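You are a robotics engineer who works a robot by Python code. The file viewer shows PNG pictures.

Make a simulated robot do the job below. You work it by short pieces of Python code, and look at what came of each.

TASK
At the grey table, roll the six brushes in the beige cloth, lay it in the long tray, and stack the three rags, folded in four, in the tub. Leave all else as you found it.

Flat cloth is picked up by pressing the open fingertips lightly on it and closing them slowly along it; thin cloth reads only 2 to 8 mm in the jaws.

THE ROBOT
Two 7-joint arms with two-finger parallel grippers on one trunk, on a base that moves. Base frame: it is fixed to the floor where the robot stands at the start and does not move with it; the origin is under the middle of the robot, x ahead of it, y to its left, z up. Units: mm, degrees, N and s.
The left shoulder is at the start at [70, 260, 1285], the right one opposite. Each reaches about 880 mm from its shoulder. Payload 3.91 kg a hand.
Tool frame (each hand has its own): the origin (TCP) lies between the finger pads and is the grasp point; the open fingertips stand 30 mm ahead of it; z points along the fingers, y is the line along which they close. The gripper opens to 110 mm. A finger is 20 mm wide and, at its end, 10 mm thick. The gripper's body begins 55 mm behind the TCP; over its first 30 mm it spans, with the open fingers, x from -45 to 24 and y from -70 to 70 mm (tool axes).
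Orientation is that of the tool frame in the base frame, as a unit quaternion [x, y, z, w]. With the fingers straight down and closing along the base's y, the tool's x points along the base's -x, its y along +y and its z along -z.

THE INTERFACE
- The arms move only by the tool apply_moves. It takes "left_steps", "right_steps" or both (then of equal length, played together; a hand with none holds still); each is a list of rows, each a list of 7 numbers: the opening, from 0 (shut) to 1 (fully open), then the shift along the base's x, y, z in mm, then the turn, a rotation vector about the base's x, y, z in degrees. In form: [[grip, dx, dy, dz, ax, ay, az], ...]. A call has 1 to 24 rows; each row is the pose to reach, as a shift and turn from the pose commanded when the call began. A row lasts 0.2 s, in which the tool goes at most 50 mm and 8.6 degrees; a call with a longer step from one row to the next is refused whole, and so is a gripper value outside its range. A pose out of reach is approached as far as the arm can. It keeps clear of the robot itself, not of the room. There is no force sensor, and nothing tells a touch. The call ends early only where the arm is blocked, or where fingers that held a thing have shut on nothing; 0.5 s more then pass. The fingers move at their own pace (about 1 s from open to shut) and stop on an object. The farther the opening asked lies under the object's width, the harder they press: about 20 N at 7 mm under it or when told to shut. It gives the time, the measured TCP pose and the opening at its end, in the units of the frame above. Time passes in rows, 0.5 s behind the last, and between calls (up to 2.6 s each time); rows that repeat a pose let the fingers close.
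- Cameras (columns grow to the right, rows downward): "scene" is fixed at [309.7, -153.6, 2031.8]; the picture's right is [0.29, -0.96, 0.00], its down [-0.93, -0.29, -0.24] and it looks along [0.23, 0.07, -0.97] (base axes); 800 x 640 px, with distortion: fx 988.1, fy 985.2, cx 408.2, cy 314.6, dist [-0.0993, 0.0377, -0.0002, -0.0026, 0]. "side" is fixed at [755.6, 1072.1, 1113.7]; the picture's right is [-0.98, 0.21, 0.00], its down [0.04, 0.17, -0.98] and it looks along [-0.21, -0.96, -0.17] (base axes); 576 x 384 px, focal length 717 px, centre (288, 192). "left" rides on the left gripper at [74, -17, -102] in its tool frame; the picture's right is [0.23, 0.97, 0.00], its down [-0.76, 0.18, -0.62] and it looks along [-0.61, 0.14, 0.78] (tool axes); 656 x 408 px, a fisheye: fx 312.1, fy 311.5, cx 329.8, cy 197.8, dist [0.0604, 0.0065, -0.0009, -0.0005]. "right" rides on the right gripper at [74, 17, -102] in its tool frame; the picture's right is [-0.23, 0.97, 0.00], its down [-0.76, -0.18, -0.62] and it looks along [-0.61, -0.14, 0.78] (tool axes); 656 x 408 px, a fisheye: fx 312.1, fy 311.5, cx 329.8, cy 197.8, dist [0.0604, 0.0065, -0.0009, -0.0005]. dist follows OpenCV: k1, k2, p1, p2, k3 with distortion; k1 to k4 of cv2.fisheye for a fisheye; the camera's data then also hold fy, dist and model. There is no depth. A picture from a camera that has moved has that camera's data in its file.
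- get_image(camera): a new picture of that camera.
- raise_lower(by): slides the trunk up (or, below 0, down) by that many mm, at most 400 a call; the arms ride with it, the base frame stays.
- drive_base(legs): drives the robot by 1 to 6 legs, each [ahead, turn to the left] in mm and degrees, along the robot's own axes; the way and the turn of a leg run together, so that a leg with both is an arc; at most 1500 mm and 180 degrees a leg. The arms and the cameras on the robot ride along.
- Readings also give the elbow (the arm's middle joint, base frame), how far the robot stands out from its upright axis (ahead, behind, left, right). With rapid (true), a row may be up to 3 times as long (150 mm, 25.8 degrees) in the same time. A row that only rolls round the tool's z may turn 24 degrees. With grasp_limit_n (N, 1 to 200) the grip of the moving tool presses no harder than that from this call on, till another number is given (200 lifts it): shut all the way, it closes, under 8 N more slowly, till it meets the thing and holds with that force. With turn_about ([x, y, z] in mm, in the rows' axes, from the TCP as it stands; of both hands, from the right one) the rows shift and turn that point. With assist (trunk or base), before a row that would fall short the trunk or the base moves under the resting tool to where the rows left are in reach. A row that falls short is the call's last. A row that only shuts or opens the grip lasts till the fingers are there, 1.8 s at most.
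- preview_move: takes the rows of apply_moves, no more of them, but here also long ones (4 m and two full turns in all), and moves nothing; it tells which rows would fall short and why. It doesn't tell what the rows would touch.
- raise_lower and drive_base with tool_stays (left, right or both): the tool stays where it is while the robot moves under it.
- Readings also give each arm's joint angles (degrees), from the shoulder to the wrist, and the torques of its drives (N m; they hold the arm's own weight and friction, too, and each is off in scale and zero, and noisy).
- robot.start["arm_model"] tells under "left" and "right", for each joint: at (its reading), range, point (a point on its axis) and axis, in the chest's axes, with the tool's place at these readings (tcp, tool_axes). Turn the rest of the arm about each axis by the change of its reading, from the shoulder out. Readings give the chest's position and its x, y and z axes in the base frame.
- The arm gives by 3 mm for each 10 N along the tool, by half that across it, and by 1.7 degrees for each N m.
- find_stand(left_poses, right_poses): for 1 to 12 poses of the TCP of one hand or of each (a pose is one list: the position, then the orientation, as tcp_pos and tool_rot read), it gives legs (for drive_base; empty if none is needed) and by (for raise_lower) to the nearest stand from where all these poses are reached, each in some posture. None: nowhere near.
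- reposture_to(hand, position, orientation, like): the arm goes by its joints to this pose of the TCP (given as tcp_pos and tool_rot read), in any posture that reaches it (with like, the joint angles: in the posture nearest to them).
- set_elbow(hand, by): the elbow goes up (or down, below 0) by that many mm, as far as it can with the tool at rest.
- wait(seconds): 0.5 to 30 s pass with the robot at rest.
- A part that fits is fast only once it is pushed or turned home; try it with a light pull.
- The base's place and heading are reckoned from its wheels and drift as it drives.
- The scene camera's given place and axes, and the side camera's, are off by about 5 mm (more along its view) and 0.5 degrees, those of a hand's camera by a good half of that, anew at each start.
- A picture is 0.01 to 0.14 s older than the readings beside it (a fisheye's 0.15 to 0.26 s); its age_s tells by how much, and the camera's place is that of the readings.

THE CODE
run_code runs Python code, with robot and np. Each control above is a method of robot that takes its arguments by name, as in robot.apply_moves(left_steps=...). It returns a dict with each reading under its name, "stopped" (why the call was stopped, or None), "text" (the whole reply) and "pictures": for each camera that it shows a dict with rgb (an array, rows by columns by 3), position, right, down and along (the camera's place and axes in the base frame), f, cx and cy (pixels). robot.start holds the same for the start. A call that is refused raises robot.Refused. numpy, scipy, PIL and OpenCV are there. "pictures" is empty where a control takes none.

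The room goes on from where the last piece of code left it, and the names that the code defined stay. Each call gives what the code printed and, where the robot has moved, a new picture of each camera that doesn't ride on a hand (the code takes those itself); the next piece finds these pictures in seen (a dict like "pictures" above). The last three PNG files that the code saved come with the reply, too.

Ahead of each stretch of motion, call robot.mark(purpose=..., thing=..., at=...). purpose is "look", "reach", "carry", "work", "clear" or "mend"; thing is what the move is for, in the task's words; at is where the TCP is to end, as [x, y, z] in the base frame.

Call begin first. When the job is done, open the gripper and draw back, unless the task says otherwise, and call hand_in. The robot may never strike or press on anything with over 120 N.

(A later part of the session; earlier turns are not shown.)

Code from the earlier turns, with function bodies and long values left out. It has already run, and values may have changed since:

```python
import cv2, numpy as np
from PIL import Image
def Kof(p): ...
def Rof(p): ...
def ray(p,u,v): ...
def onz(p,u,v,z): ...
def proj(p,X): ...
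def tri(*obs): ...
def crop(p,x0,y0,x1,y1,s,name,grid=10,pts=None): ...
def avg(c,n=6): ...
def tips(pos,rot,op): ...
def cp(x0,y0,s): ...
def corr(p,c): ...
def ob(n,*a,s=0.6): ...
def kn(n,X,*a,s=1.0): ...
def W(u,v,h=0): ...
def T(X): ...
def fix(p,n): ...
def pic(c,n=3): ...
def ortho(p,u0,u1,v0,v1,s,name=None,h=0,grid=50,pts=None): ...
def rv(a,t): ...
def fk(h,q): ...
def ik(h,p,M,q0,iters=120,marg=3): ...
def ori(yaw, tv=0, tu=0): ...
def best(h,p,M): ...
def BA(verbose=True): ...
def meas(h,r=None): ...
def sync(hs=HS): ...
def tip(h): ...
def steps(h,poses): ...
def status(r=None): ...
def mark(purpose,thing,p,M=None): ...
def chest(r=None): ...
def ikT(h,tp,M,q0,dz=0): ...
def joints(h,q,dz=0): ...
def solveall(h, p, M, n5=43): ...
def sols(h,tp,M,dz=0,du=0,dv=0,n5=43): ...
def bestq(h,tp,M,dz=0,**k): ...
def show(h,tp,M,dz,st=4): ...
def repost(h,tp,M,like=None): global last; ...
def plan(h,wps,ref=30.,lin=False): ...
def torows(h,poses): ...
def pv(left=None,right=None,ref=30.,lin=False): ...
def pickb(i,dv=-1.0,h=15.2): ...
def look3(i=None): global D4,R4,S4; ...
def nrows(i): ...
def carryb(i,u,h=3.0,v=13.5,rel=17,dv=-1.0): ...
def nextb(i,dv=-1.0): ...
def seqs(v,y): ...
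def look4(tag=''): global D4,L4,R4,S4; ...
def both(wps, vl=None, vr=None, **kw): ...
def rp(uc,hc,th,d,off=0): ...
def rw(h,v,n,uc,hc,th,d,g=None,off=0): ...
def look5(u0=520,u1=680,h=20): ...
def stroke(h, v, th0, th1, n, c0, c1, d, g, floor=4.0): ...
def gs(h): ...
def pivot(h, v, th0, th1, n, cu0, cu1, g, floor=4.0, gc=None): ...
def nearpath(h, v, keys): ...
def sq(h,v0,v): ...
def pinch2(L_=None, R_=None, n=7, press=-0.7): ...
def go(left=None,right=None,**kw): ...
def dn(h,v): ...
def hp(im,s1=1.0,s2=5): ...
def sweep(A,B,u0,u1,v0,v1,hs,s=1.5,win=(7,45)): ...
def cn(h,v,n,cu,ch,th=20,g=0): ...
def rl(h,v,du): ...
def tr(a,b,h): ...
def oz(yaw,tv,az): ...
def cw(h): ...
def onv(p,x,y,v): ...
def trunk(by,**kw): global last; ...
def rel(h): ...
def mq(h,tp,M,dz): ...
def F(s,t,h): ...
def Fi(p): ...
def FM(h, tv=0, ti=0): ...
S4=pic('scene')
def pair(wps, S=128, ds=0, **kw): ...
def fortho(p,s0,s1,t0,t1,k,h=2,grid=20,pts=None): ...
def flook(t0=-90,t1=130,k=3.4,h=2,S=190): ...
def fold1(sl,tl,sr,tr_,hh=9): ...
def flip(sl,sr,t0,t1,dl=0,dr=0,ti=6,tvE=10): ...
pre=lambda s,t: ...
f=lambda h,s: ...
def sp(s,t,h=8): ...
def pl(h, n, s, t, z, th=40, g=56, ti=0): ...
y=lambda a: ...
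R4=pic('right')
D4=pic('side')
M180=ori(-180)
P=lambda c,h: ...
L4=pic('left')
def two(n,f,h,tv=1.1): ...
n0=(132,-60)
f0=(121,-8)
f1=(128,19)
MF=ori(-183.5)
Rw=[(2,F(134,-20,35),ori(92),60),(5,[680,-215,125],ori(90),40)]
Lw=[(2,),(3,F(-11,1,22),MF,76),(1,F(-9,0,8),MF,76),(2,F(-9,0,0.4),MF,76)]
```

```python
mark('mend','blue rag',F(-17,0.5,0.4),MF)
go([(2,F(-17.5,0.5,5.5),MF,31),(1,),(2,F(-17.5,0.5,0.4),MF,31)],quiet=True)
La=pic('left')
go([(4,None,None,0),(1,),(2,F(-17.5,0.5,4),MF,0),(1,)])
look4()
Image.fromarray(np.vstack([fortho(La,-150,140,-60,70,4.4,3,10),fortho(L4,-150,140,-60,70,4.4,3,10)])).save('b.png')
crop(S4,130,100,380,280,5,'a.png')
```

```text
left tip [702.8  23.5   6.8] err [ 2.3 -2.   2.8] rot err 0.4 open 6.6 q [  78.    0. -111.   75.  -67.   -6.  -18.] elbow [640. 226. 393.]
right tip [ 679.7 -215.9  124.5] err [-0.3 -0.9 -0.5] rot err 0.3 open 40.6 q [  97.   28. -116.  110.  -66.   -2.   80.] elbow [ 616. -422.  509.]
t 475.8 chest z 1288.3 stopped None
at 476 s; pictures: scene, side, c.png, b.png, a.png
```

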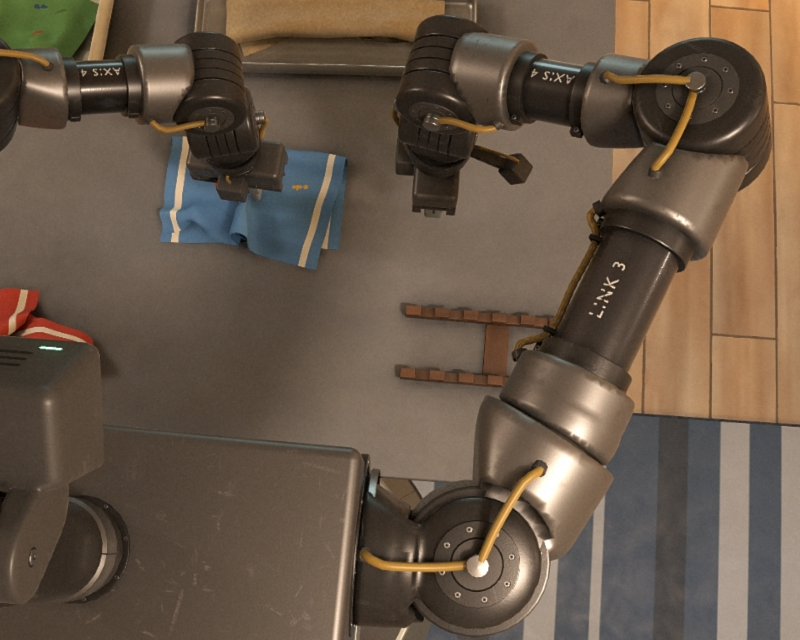

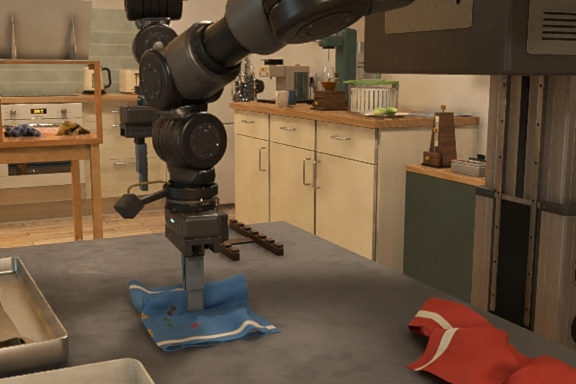

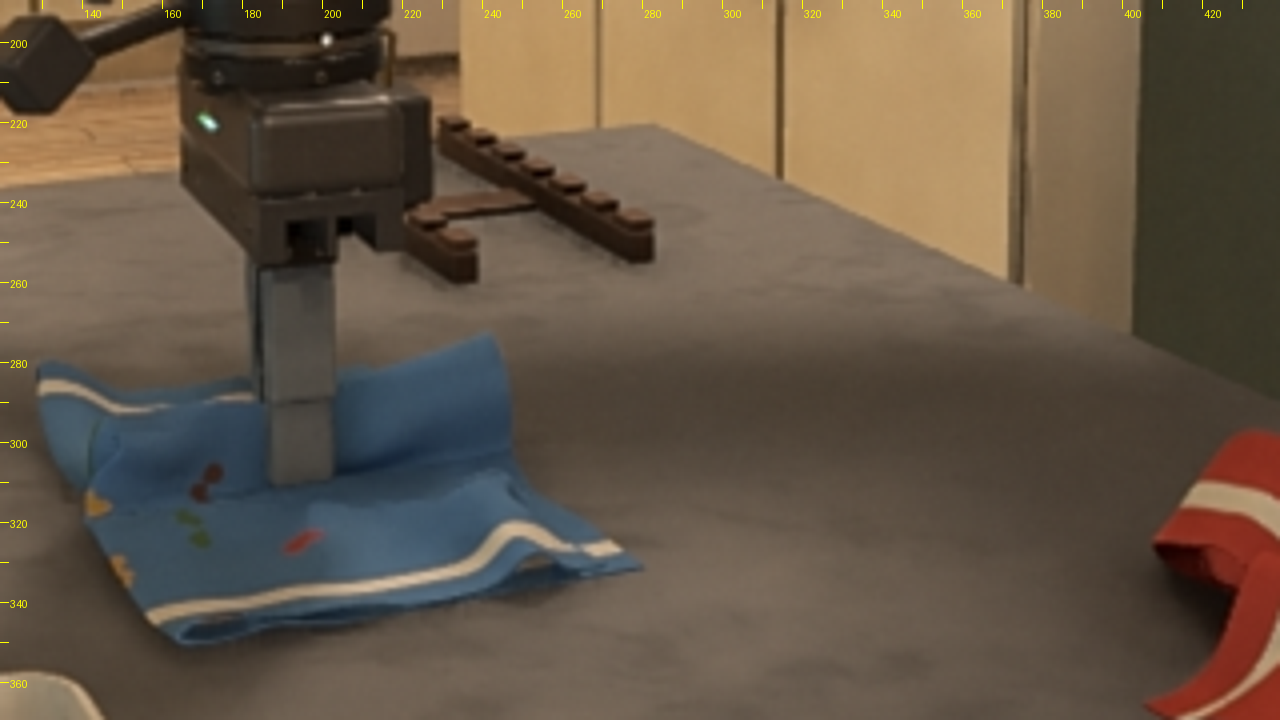

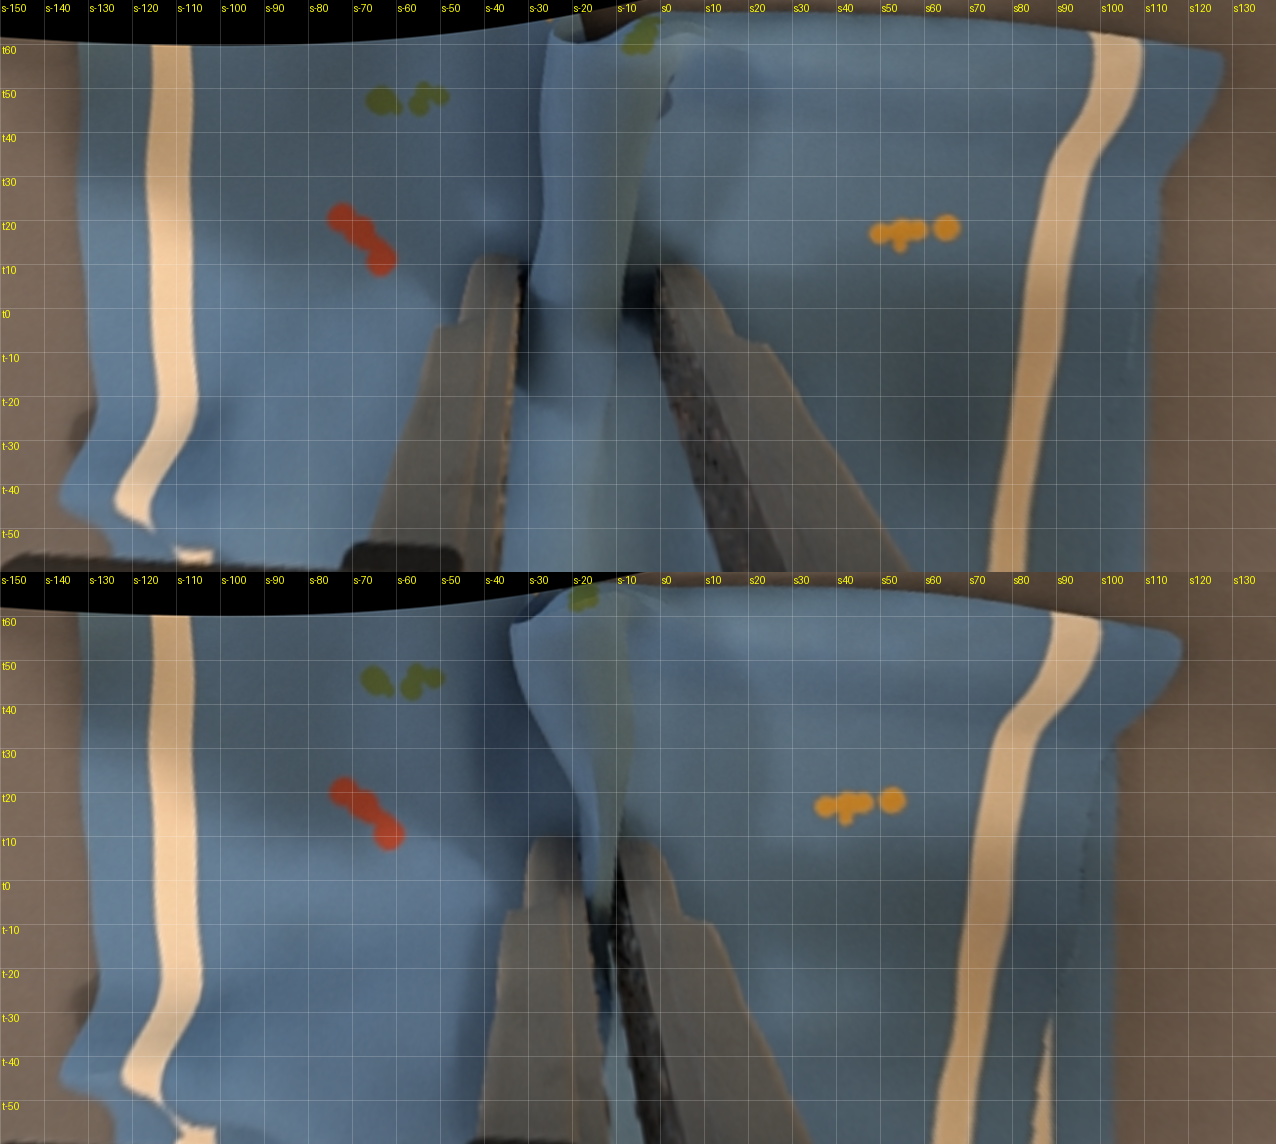

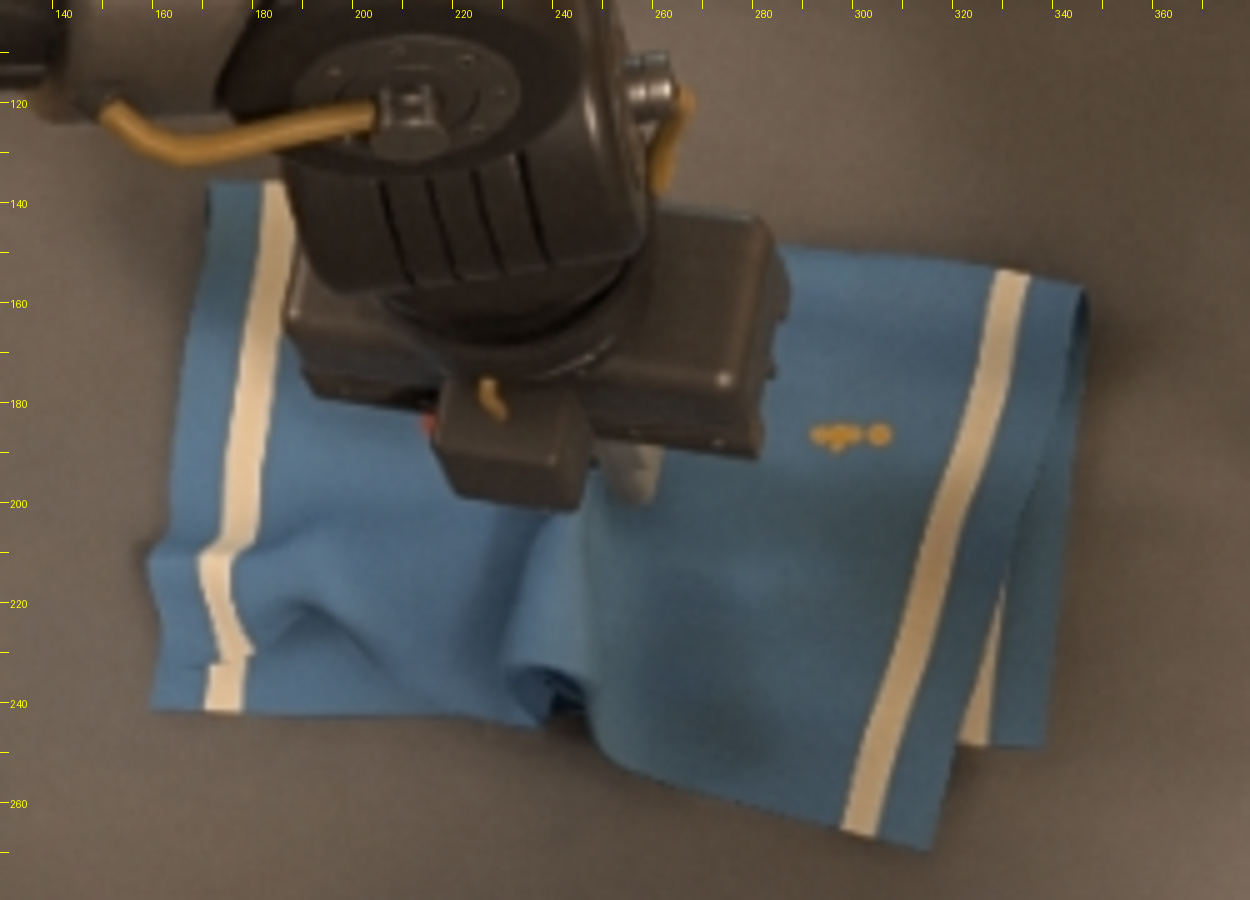

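```python
mark('work','blue rag',F(-17.5,0.5,150),MF)
go([(3,F(-17.5,0.5,45),MF,0)])
look4()
crop(S4,130,100,380,280,5,'a.png')
```

```text
left tip [701.1  25.8  45. ] err [0.6 0.3 0. ] rot err 0.5 open 3.9 q [  82.    2. -108.   80.  -71.   -5.  -14.] elbow [645. 235. 417.]
right tip [ 680.1 -215.7  124.4] err [ 0.1 -0.7 -0.6] rot err 0.3 open 40.6 q [  97.   28. -116.  110.  -66.   -2.   80.] elbow [ 616. -422.  509.]
t 477.8 chest z 1288.3 stopped None
at 478 s; pictures: scene, side, c.png, b.png, a.png
```

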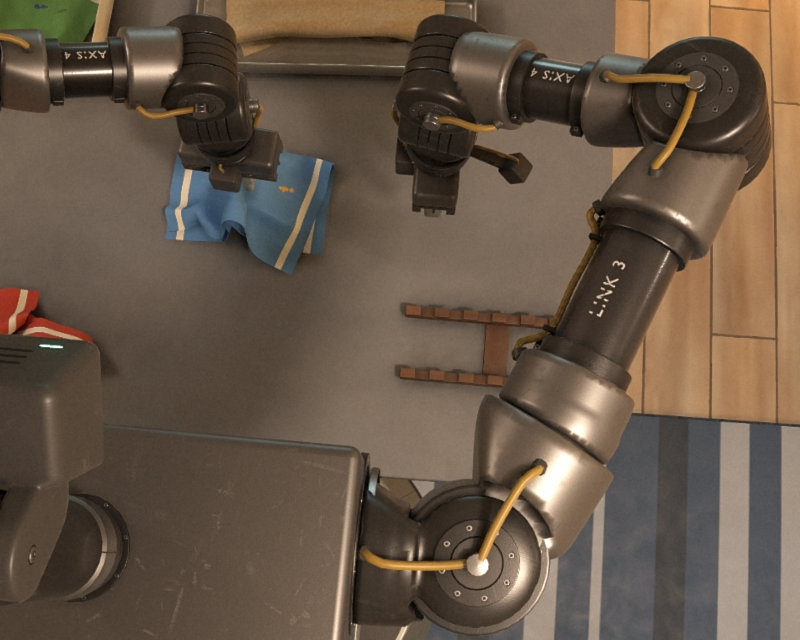

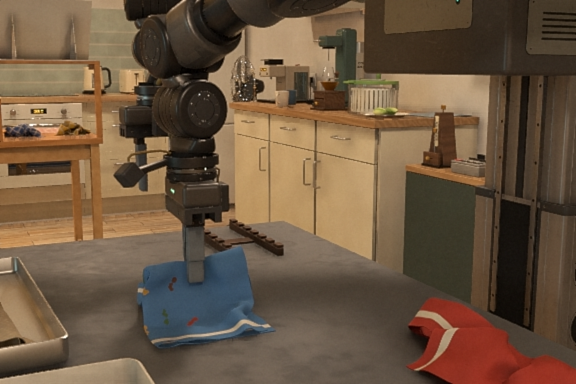

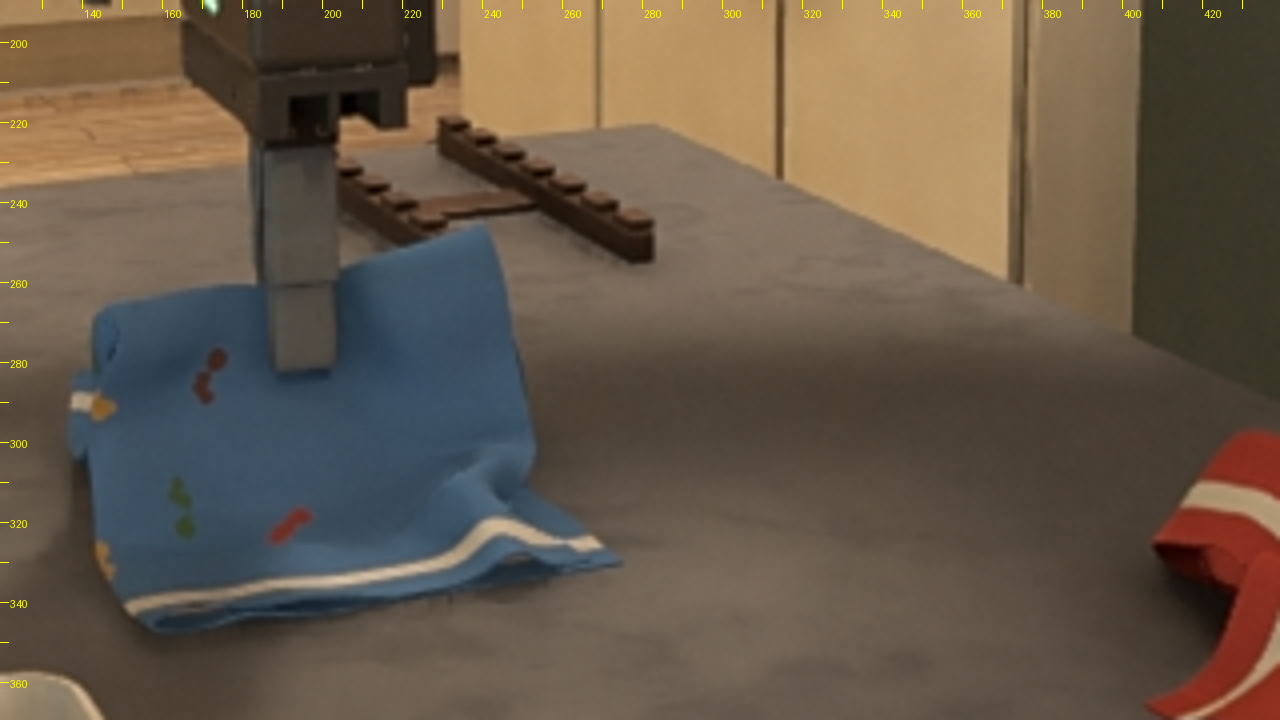

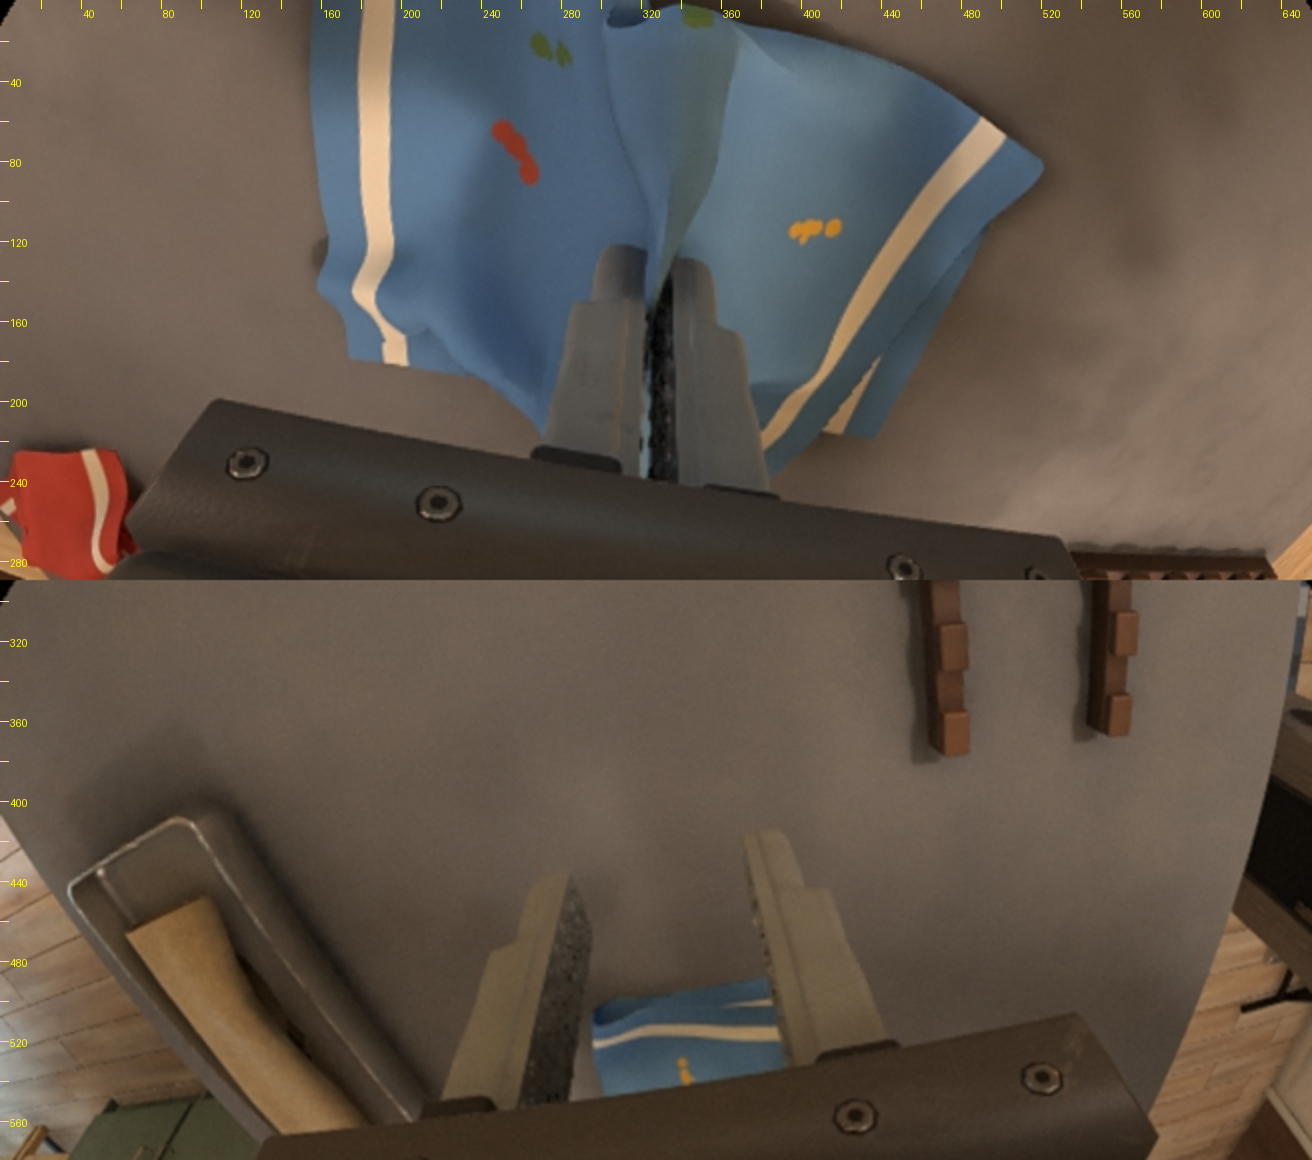

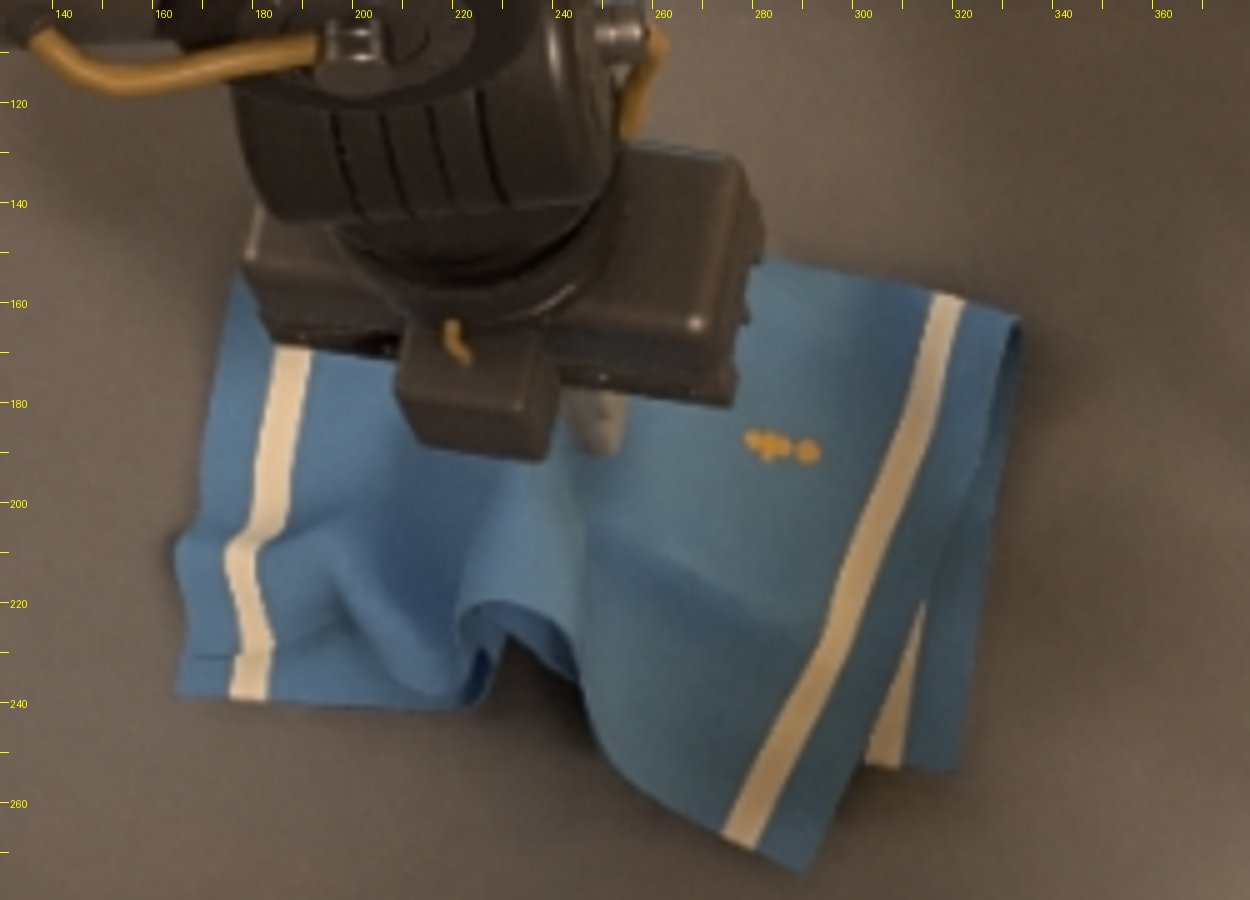

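```python
go([(5,F(-25,8,160),MF,0)])
look4()
crop(S4,110,60,360,270,5,'a.png')
crop(D4,90,140,330,360,5,'c.png')
```

```text
left tip [708.8  32.5 159.9] err [ 0.8 -0.5 -0.1] rot err 0.5 open 3.9 q [ 100.    3. -113.   92.  -68.    9.   -5.] elbow [648. 244. 534.]
right tip [ 679.9 -216.   124.5] err [-0.1 -1.  -0.5] rot err 0.3 open 40.6 q [  97.   28. -116.  110.  -66.   -2.   80.] elbow [ 616. -422.  509.]
t 479.2 chest z 1288.6 stopped None
at 479 s; pictures: scene, side, b.png, a.png, c.png
```

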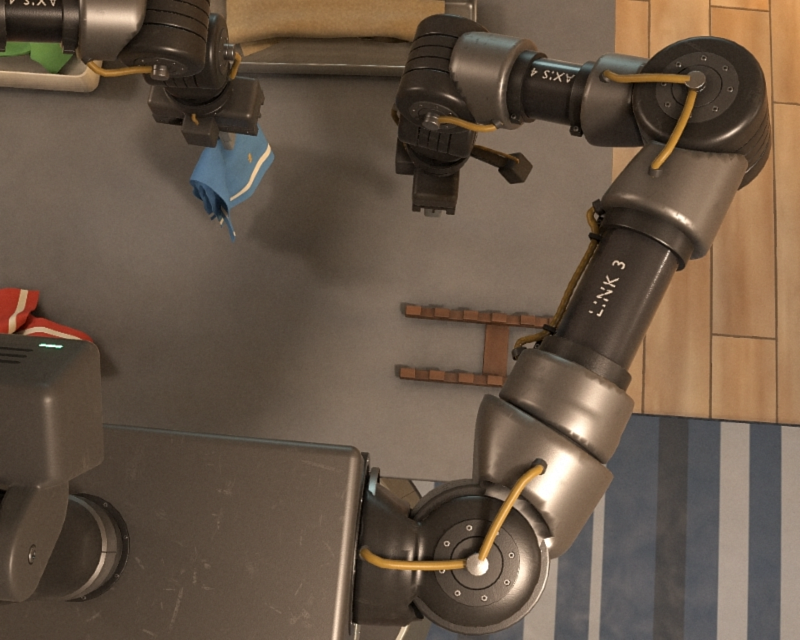

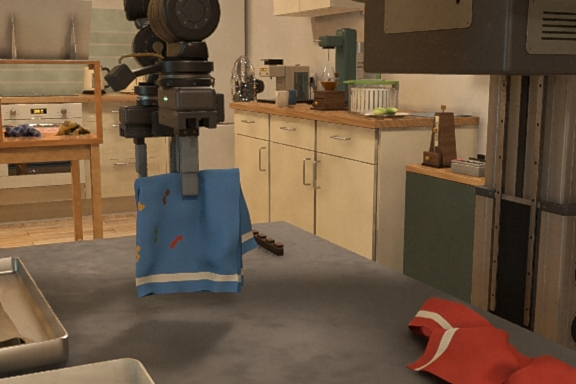

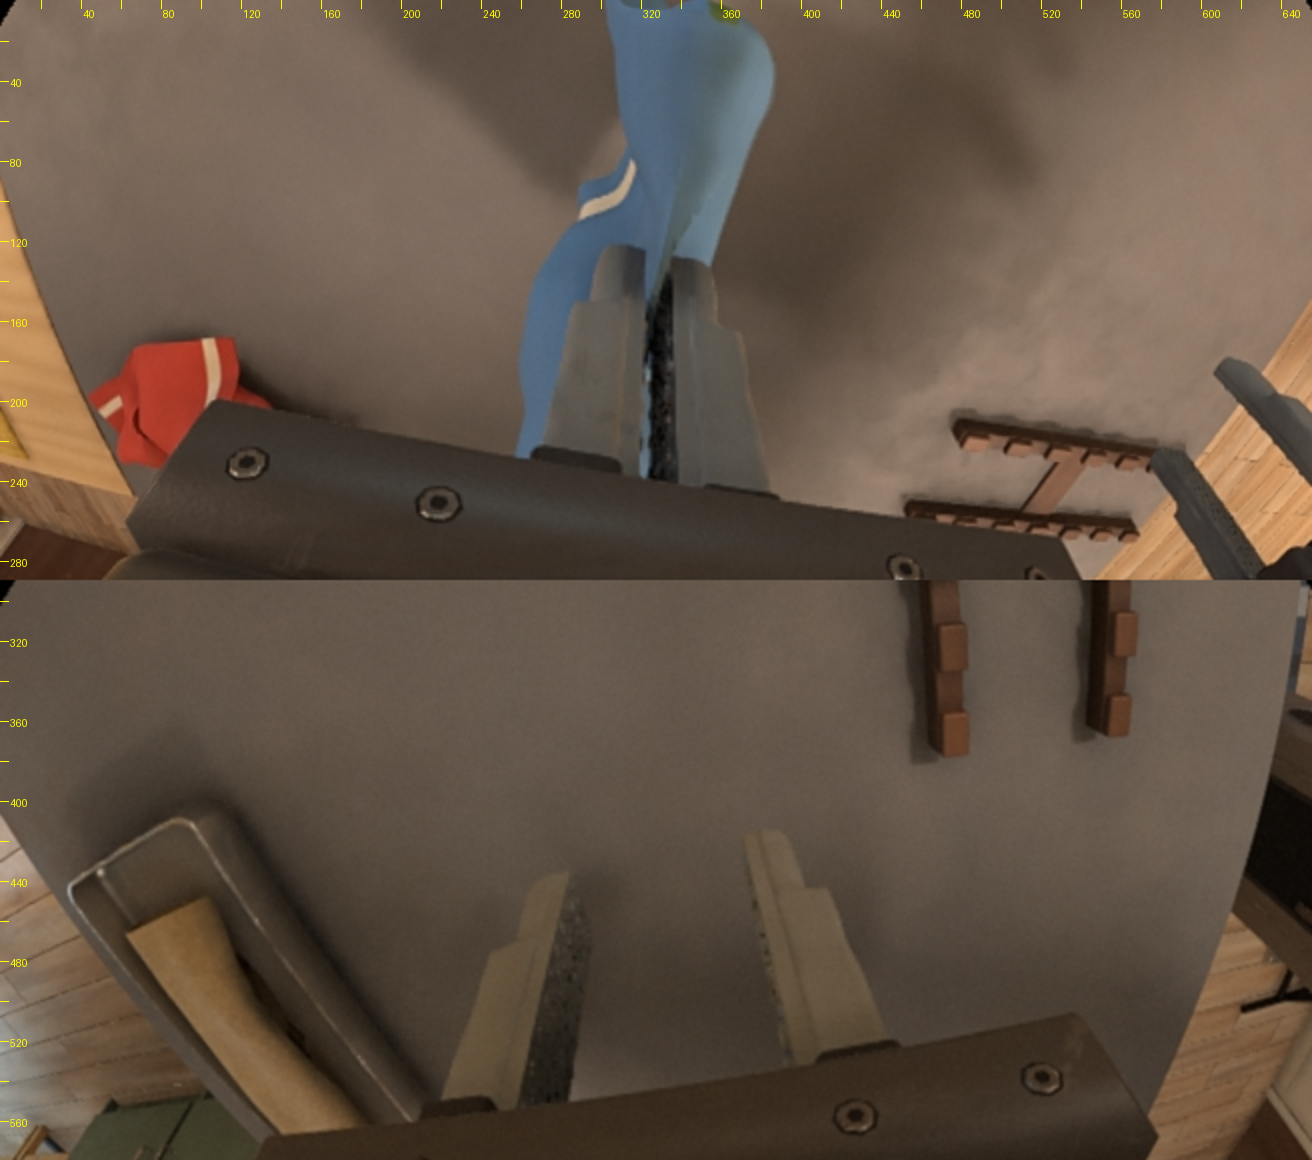

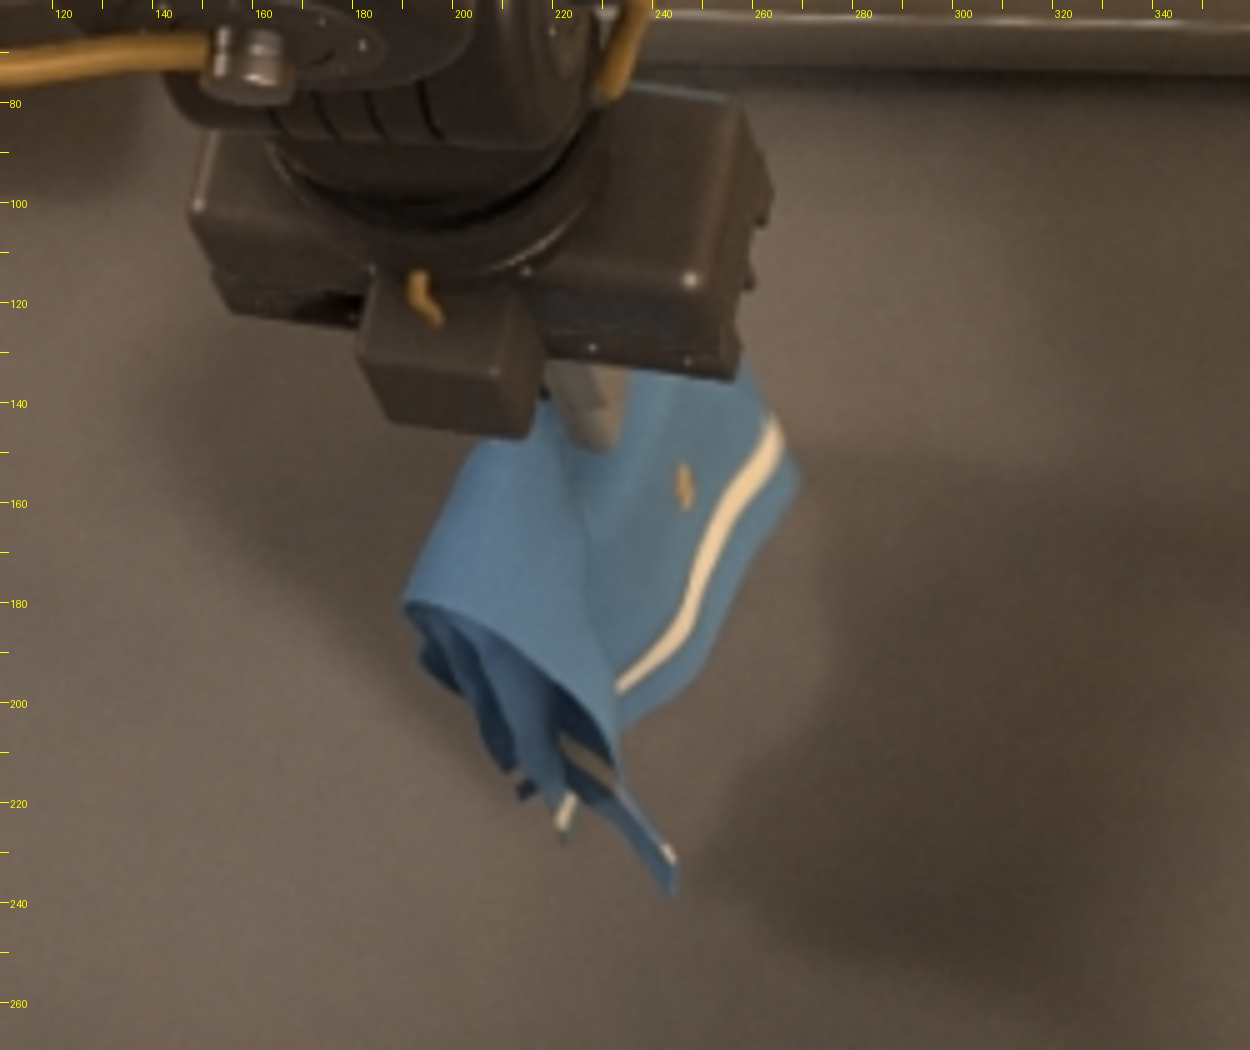

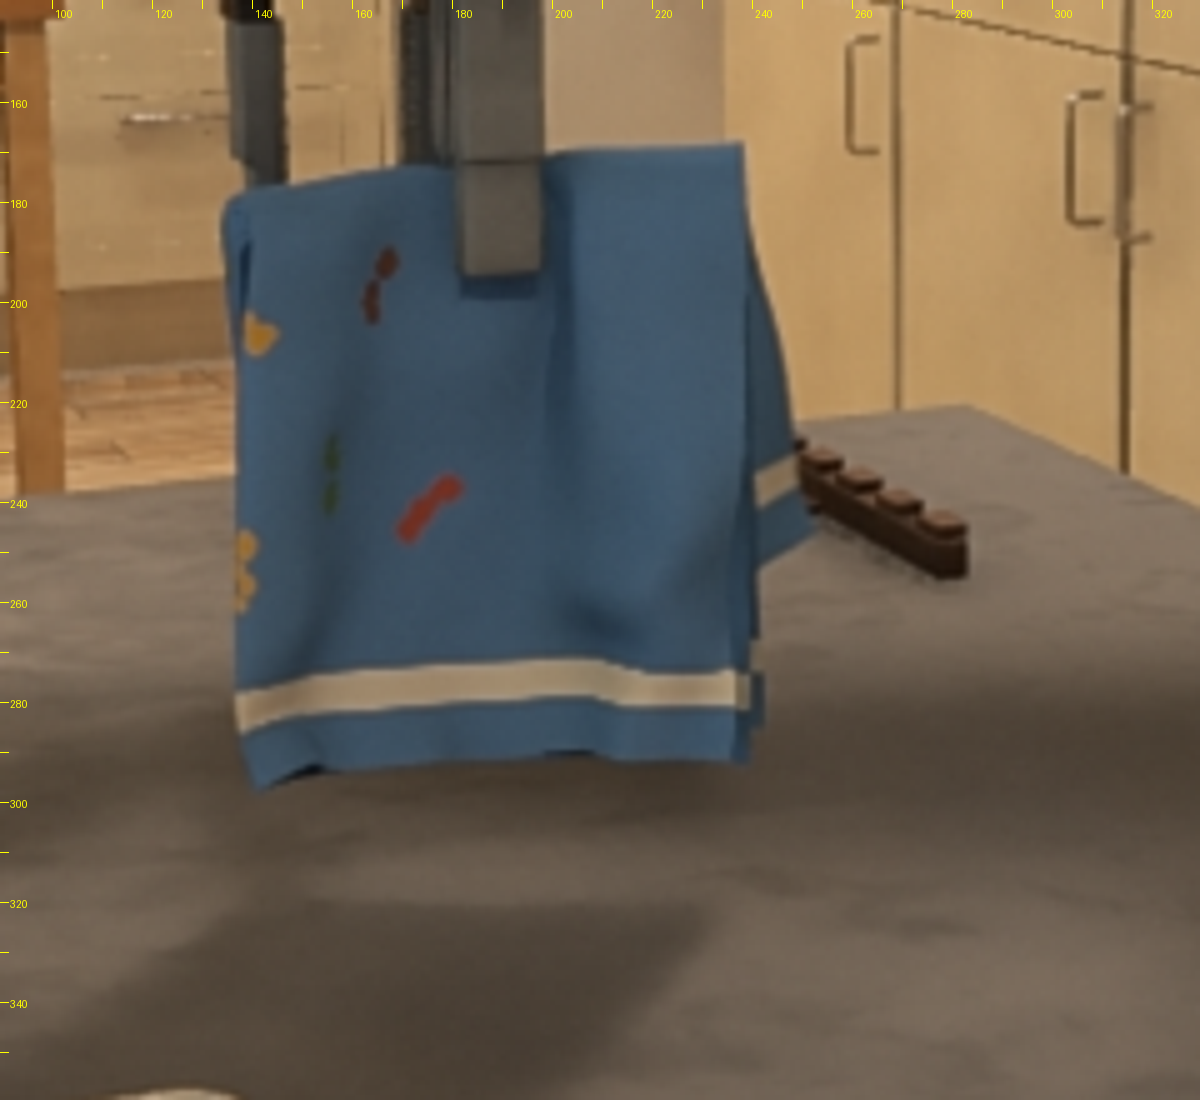

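```python
look4()
crop(S4,185,130,285,250,10,'a.png')
crop(D4,125,160,265,310,8,'c.png')
```

```text
at 481 s; pictures: b.png, a.png, c.png
```

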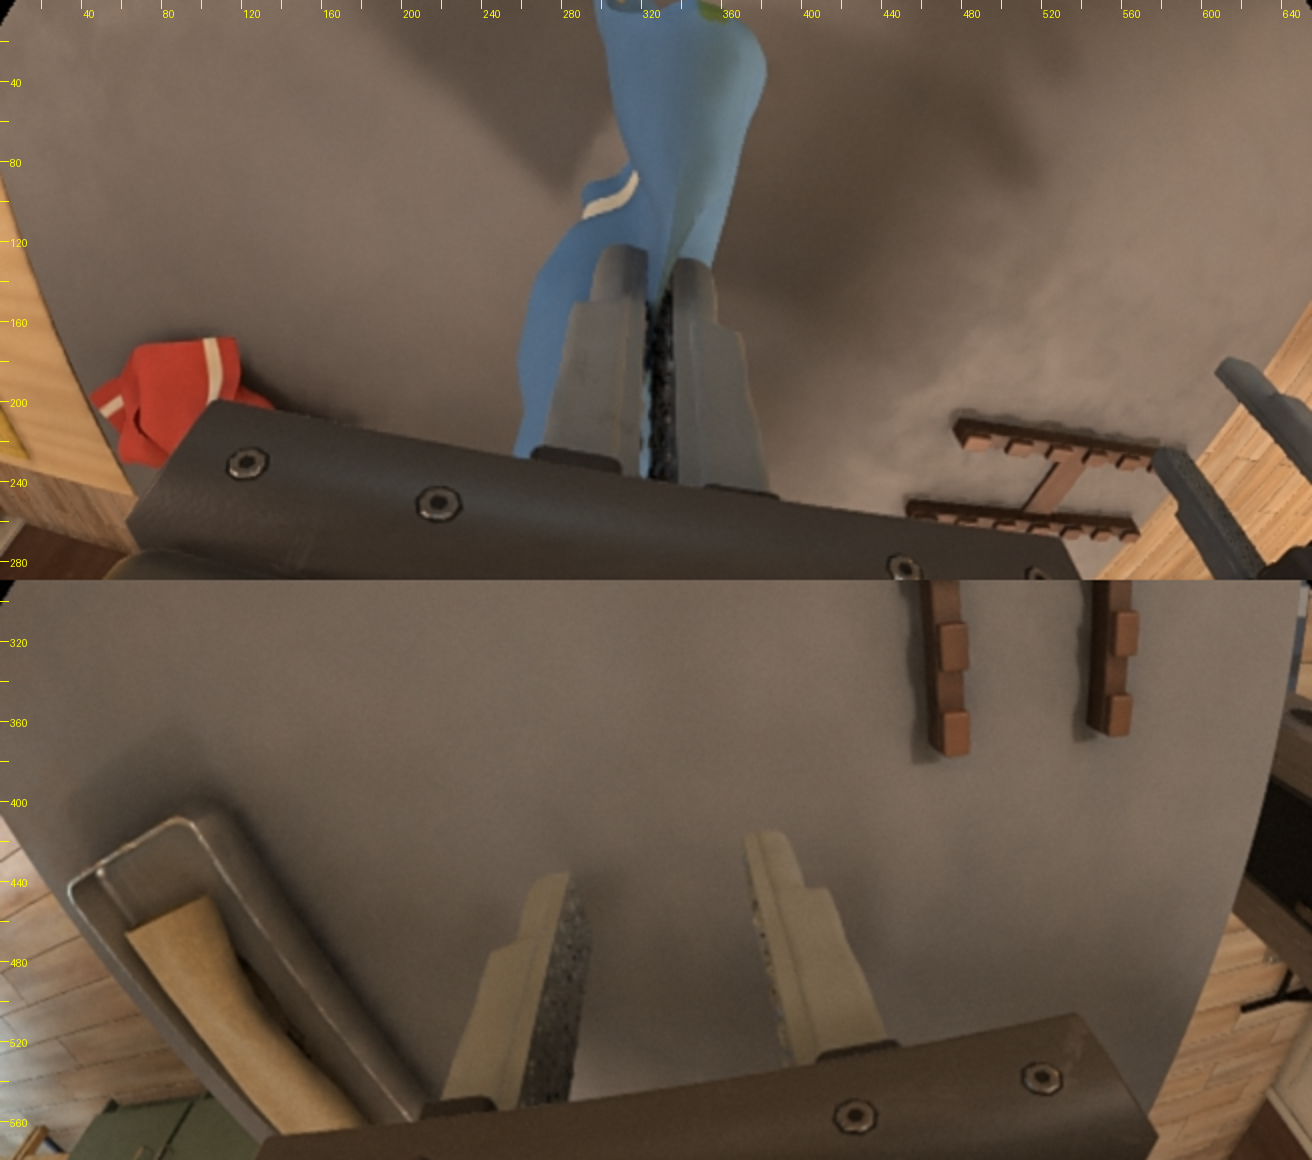

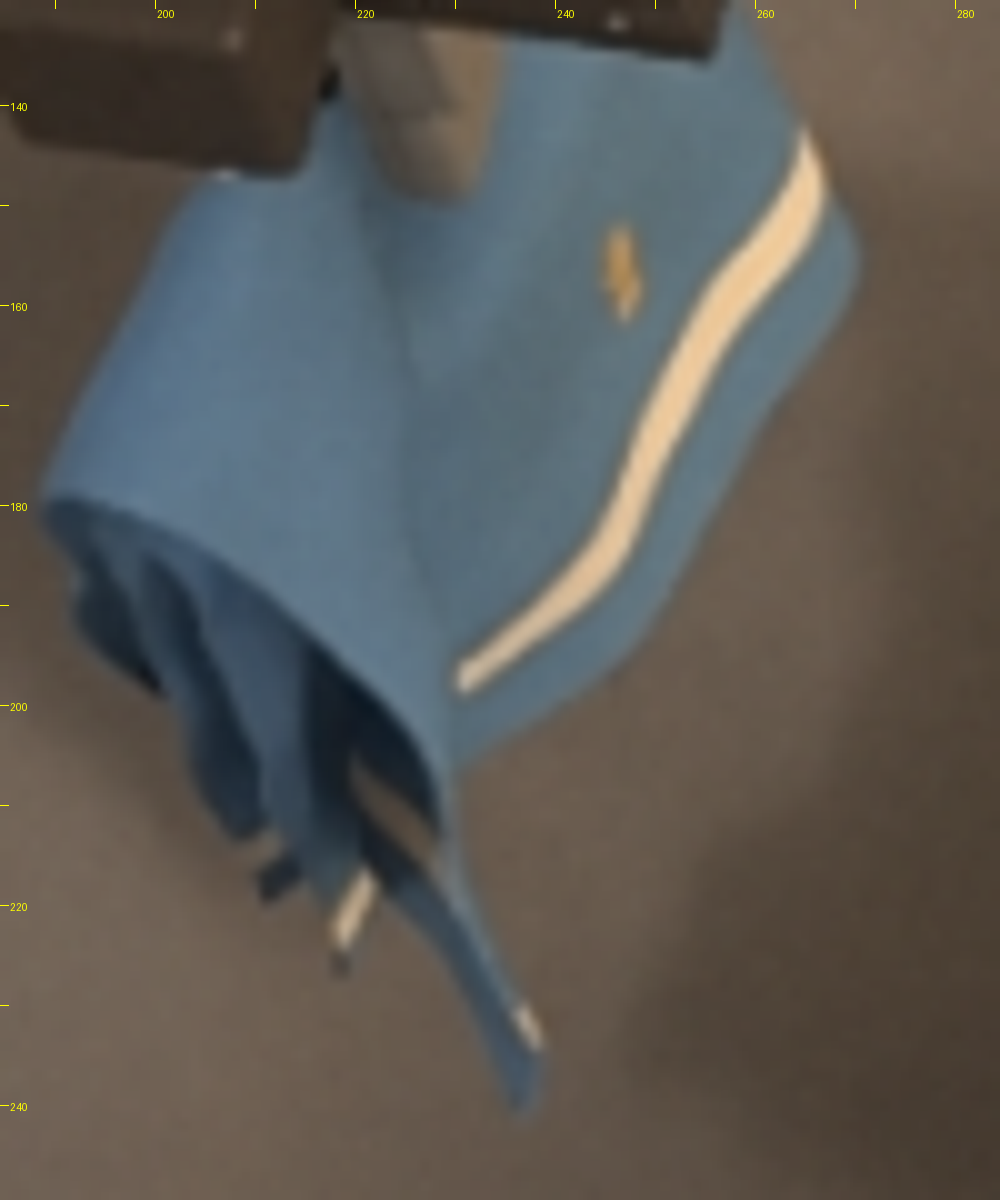

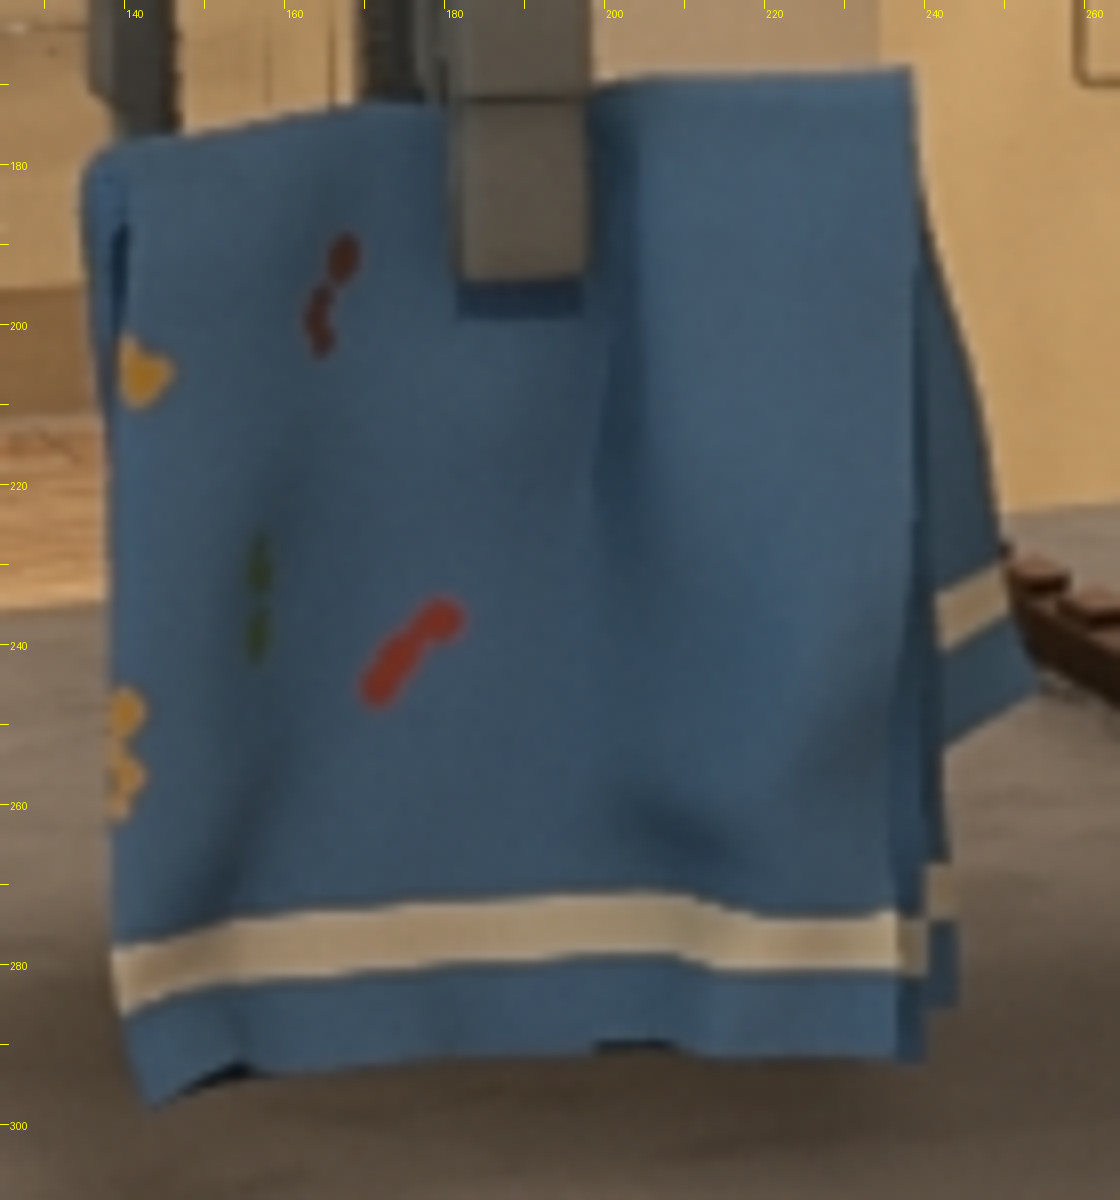

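```python
Lw=[(11,[690,105,385],ori(-98),0)]
Rw=[(11,[675,-75,325],ori(90,0,62),30)]
if pv(Lw,Rw):
    mark('mend','blue rag',Lw[-1][1],Lw[-1][2])
    go(Lw,Rw)
```

```text
left 11 rows; max step 21.5 mm 7.8 deg
right 11 rows; max step 20.5 mm 5.6 deg
every row is in reach
left tip [691.2 105.3 385.4] err [1.2 0.3 0.4] rot err 0.7 open 3.9 q [ 130.   14. -113.  103.  -69.   35.   80.] elbow [567. 319. 713.]
right tip [674.8 -76.3 324.8] err [-0.2 -1.3 -0.2] rot err 0.2 open 31.6 q [ 89.  50. -93. 118. -27.  18.  77.] elbow [ 537. -537.  477.]
t 484.1 chest z 1289.0 stopped None
at 484 s; pictures: scene, side
```

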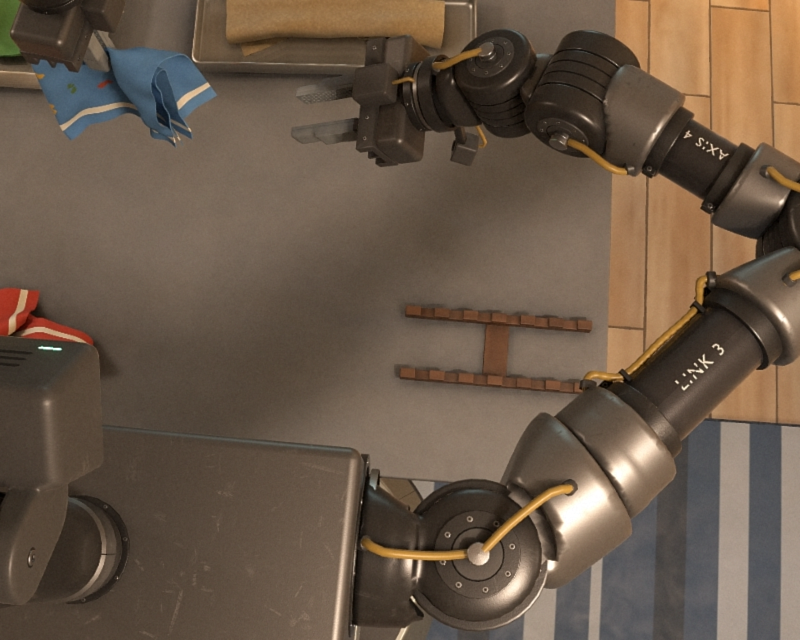

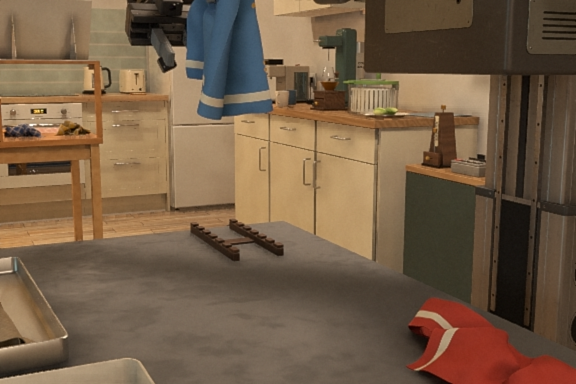

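```python
look4()
crop(S4,40,0,300,200,5,'a.png')
crop(D4,140,0,300,180,6,'c.png')
crop(np.vstack([L4['rgb'][:260],R4['rgb'][:260]]),160,0,500,520,3,'b.png',grid=20)
```

```text
at 486 s; pictures: a.png, c.png, b.png
```

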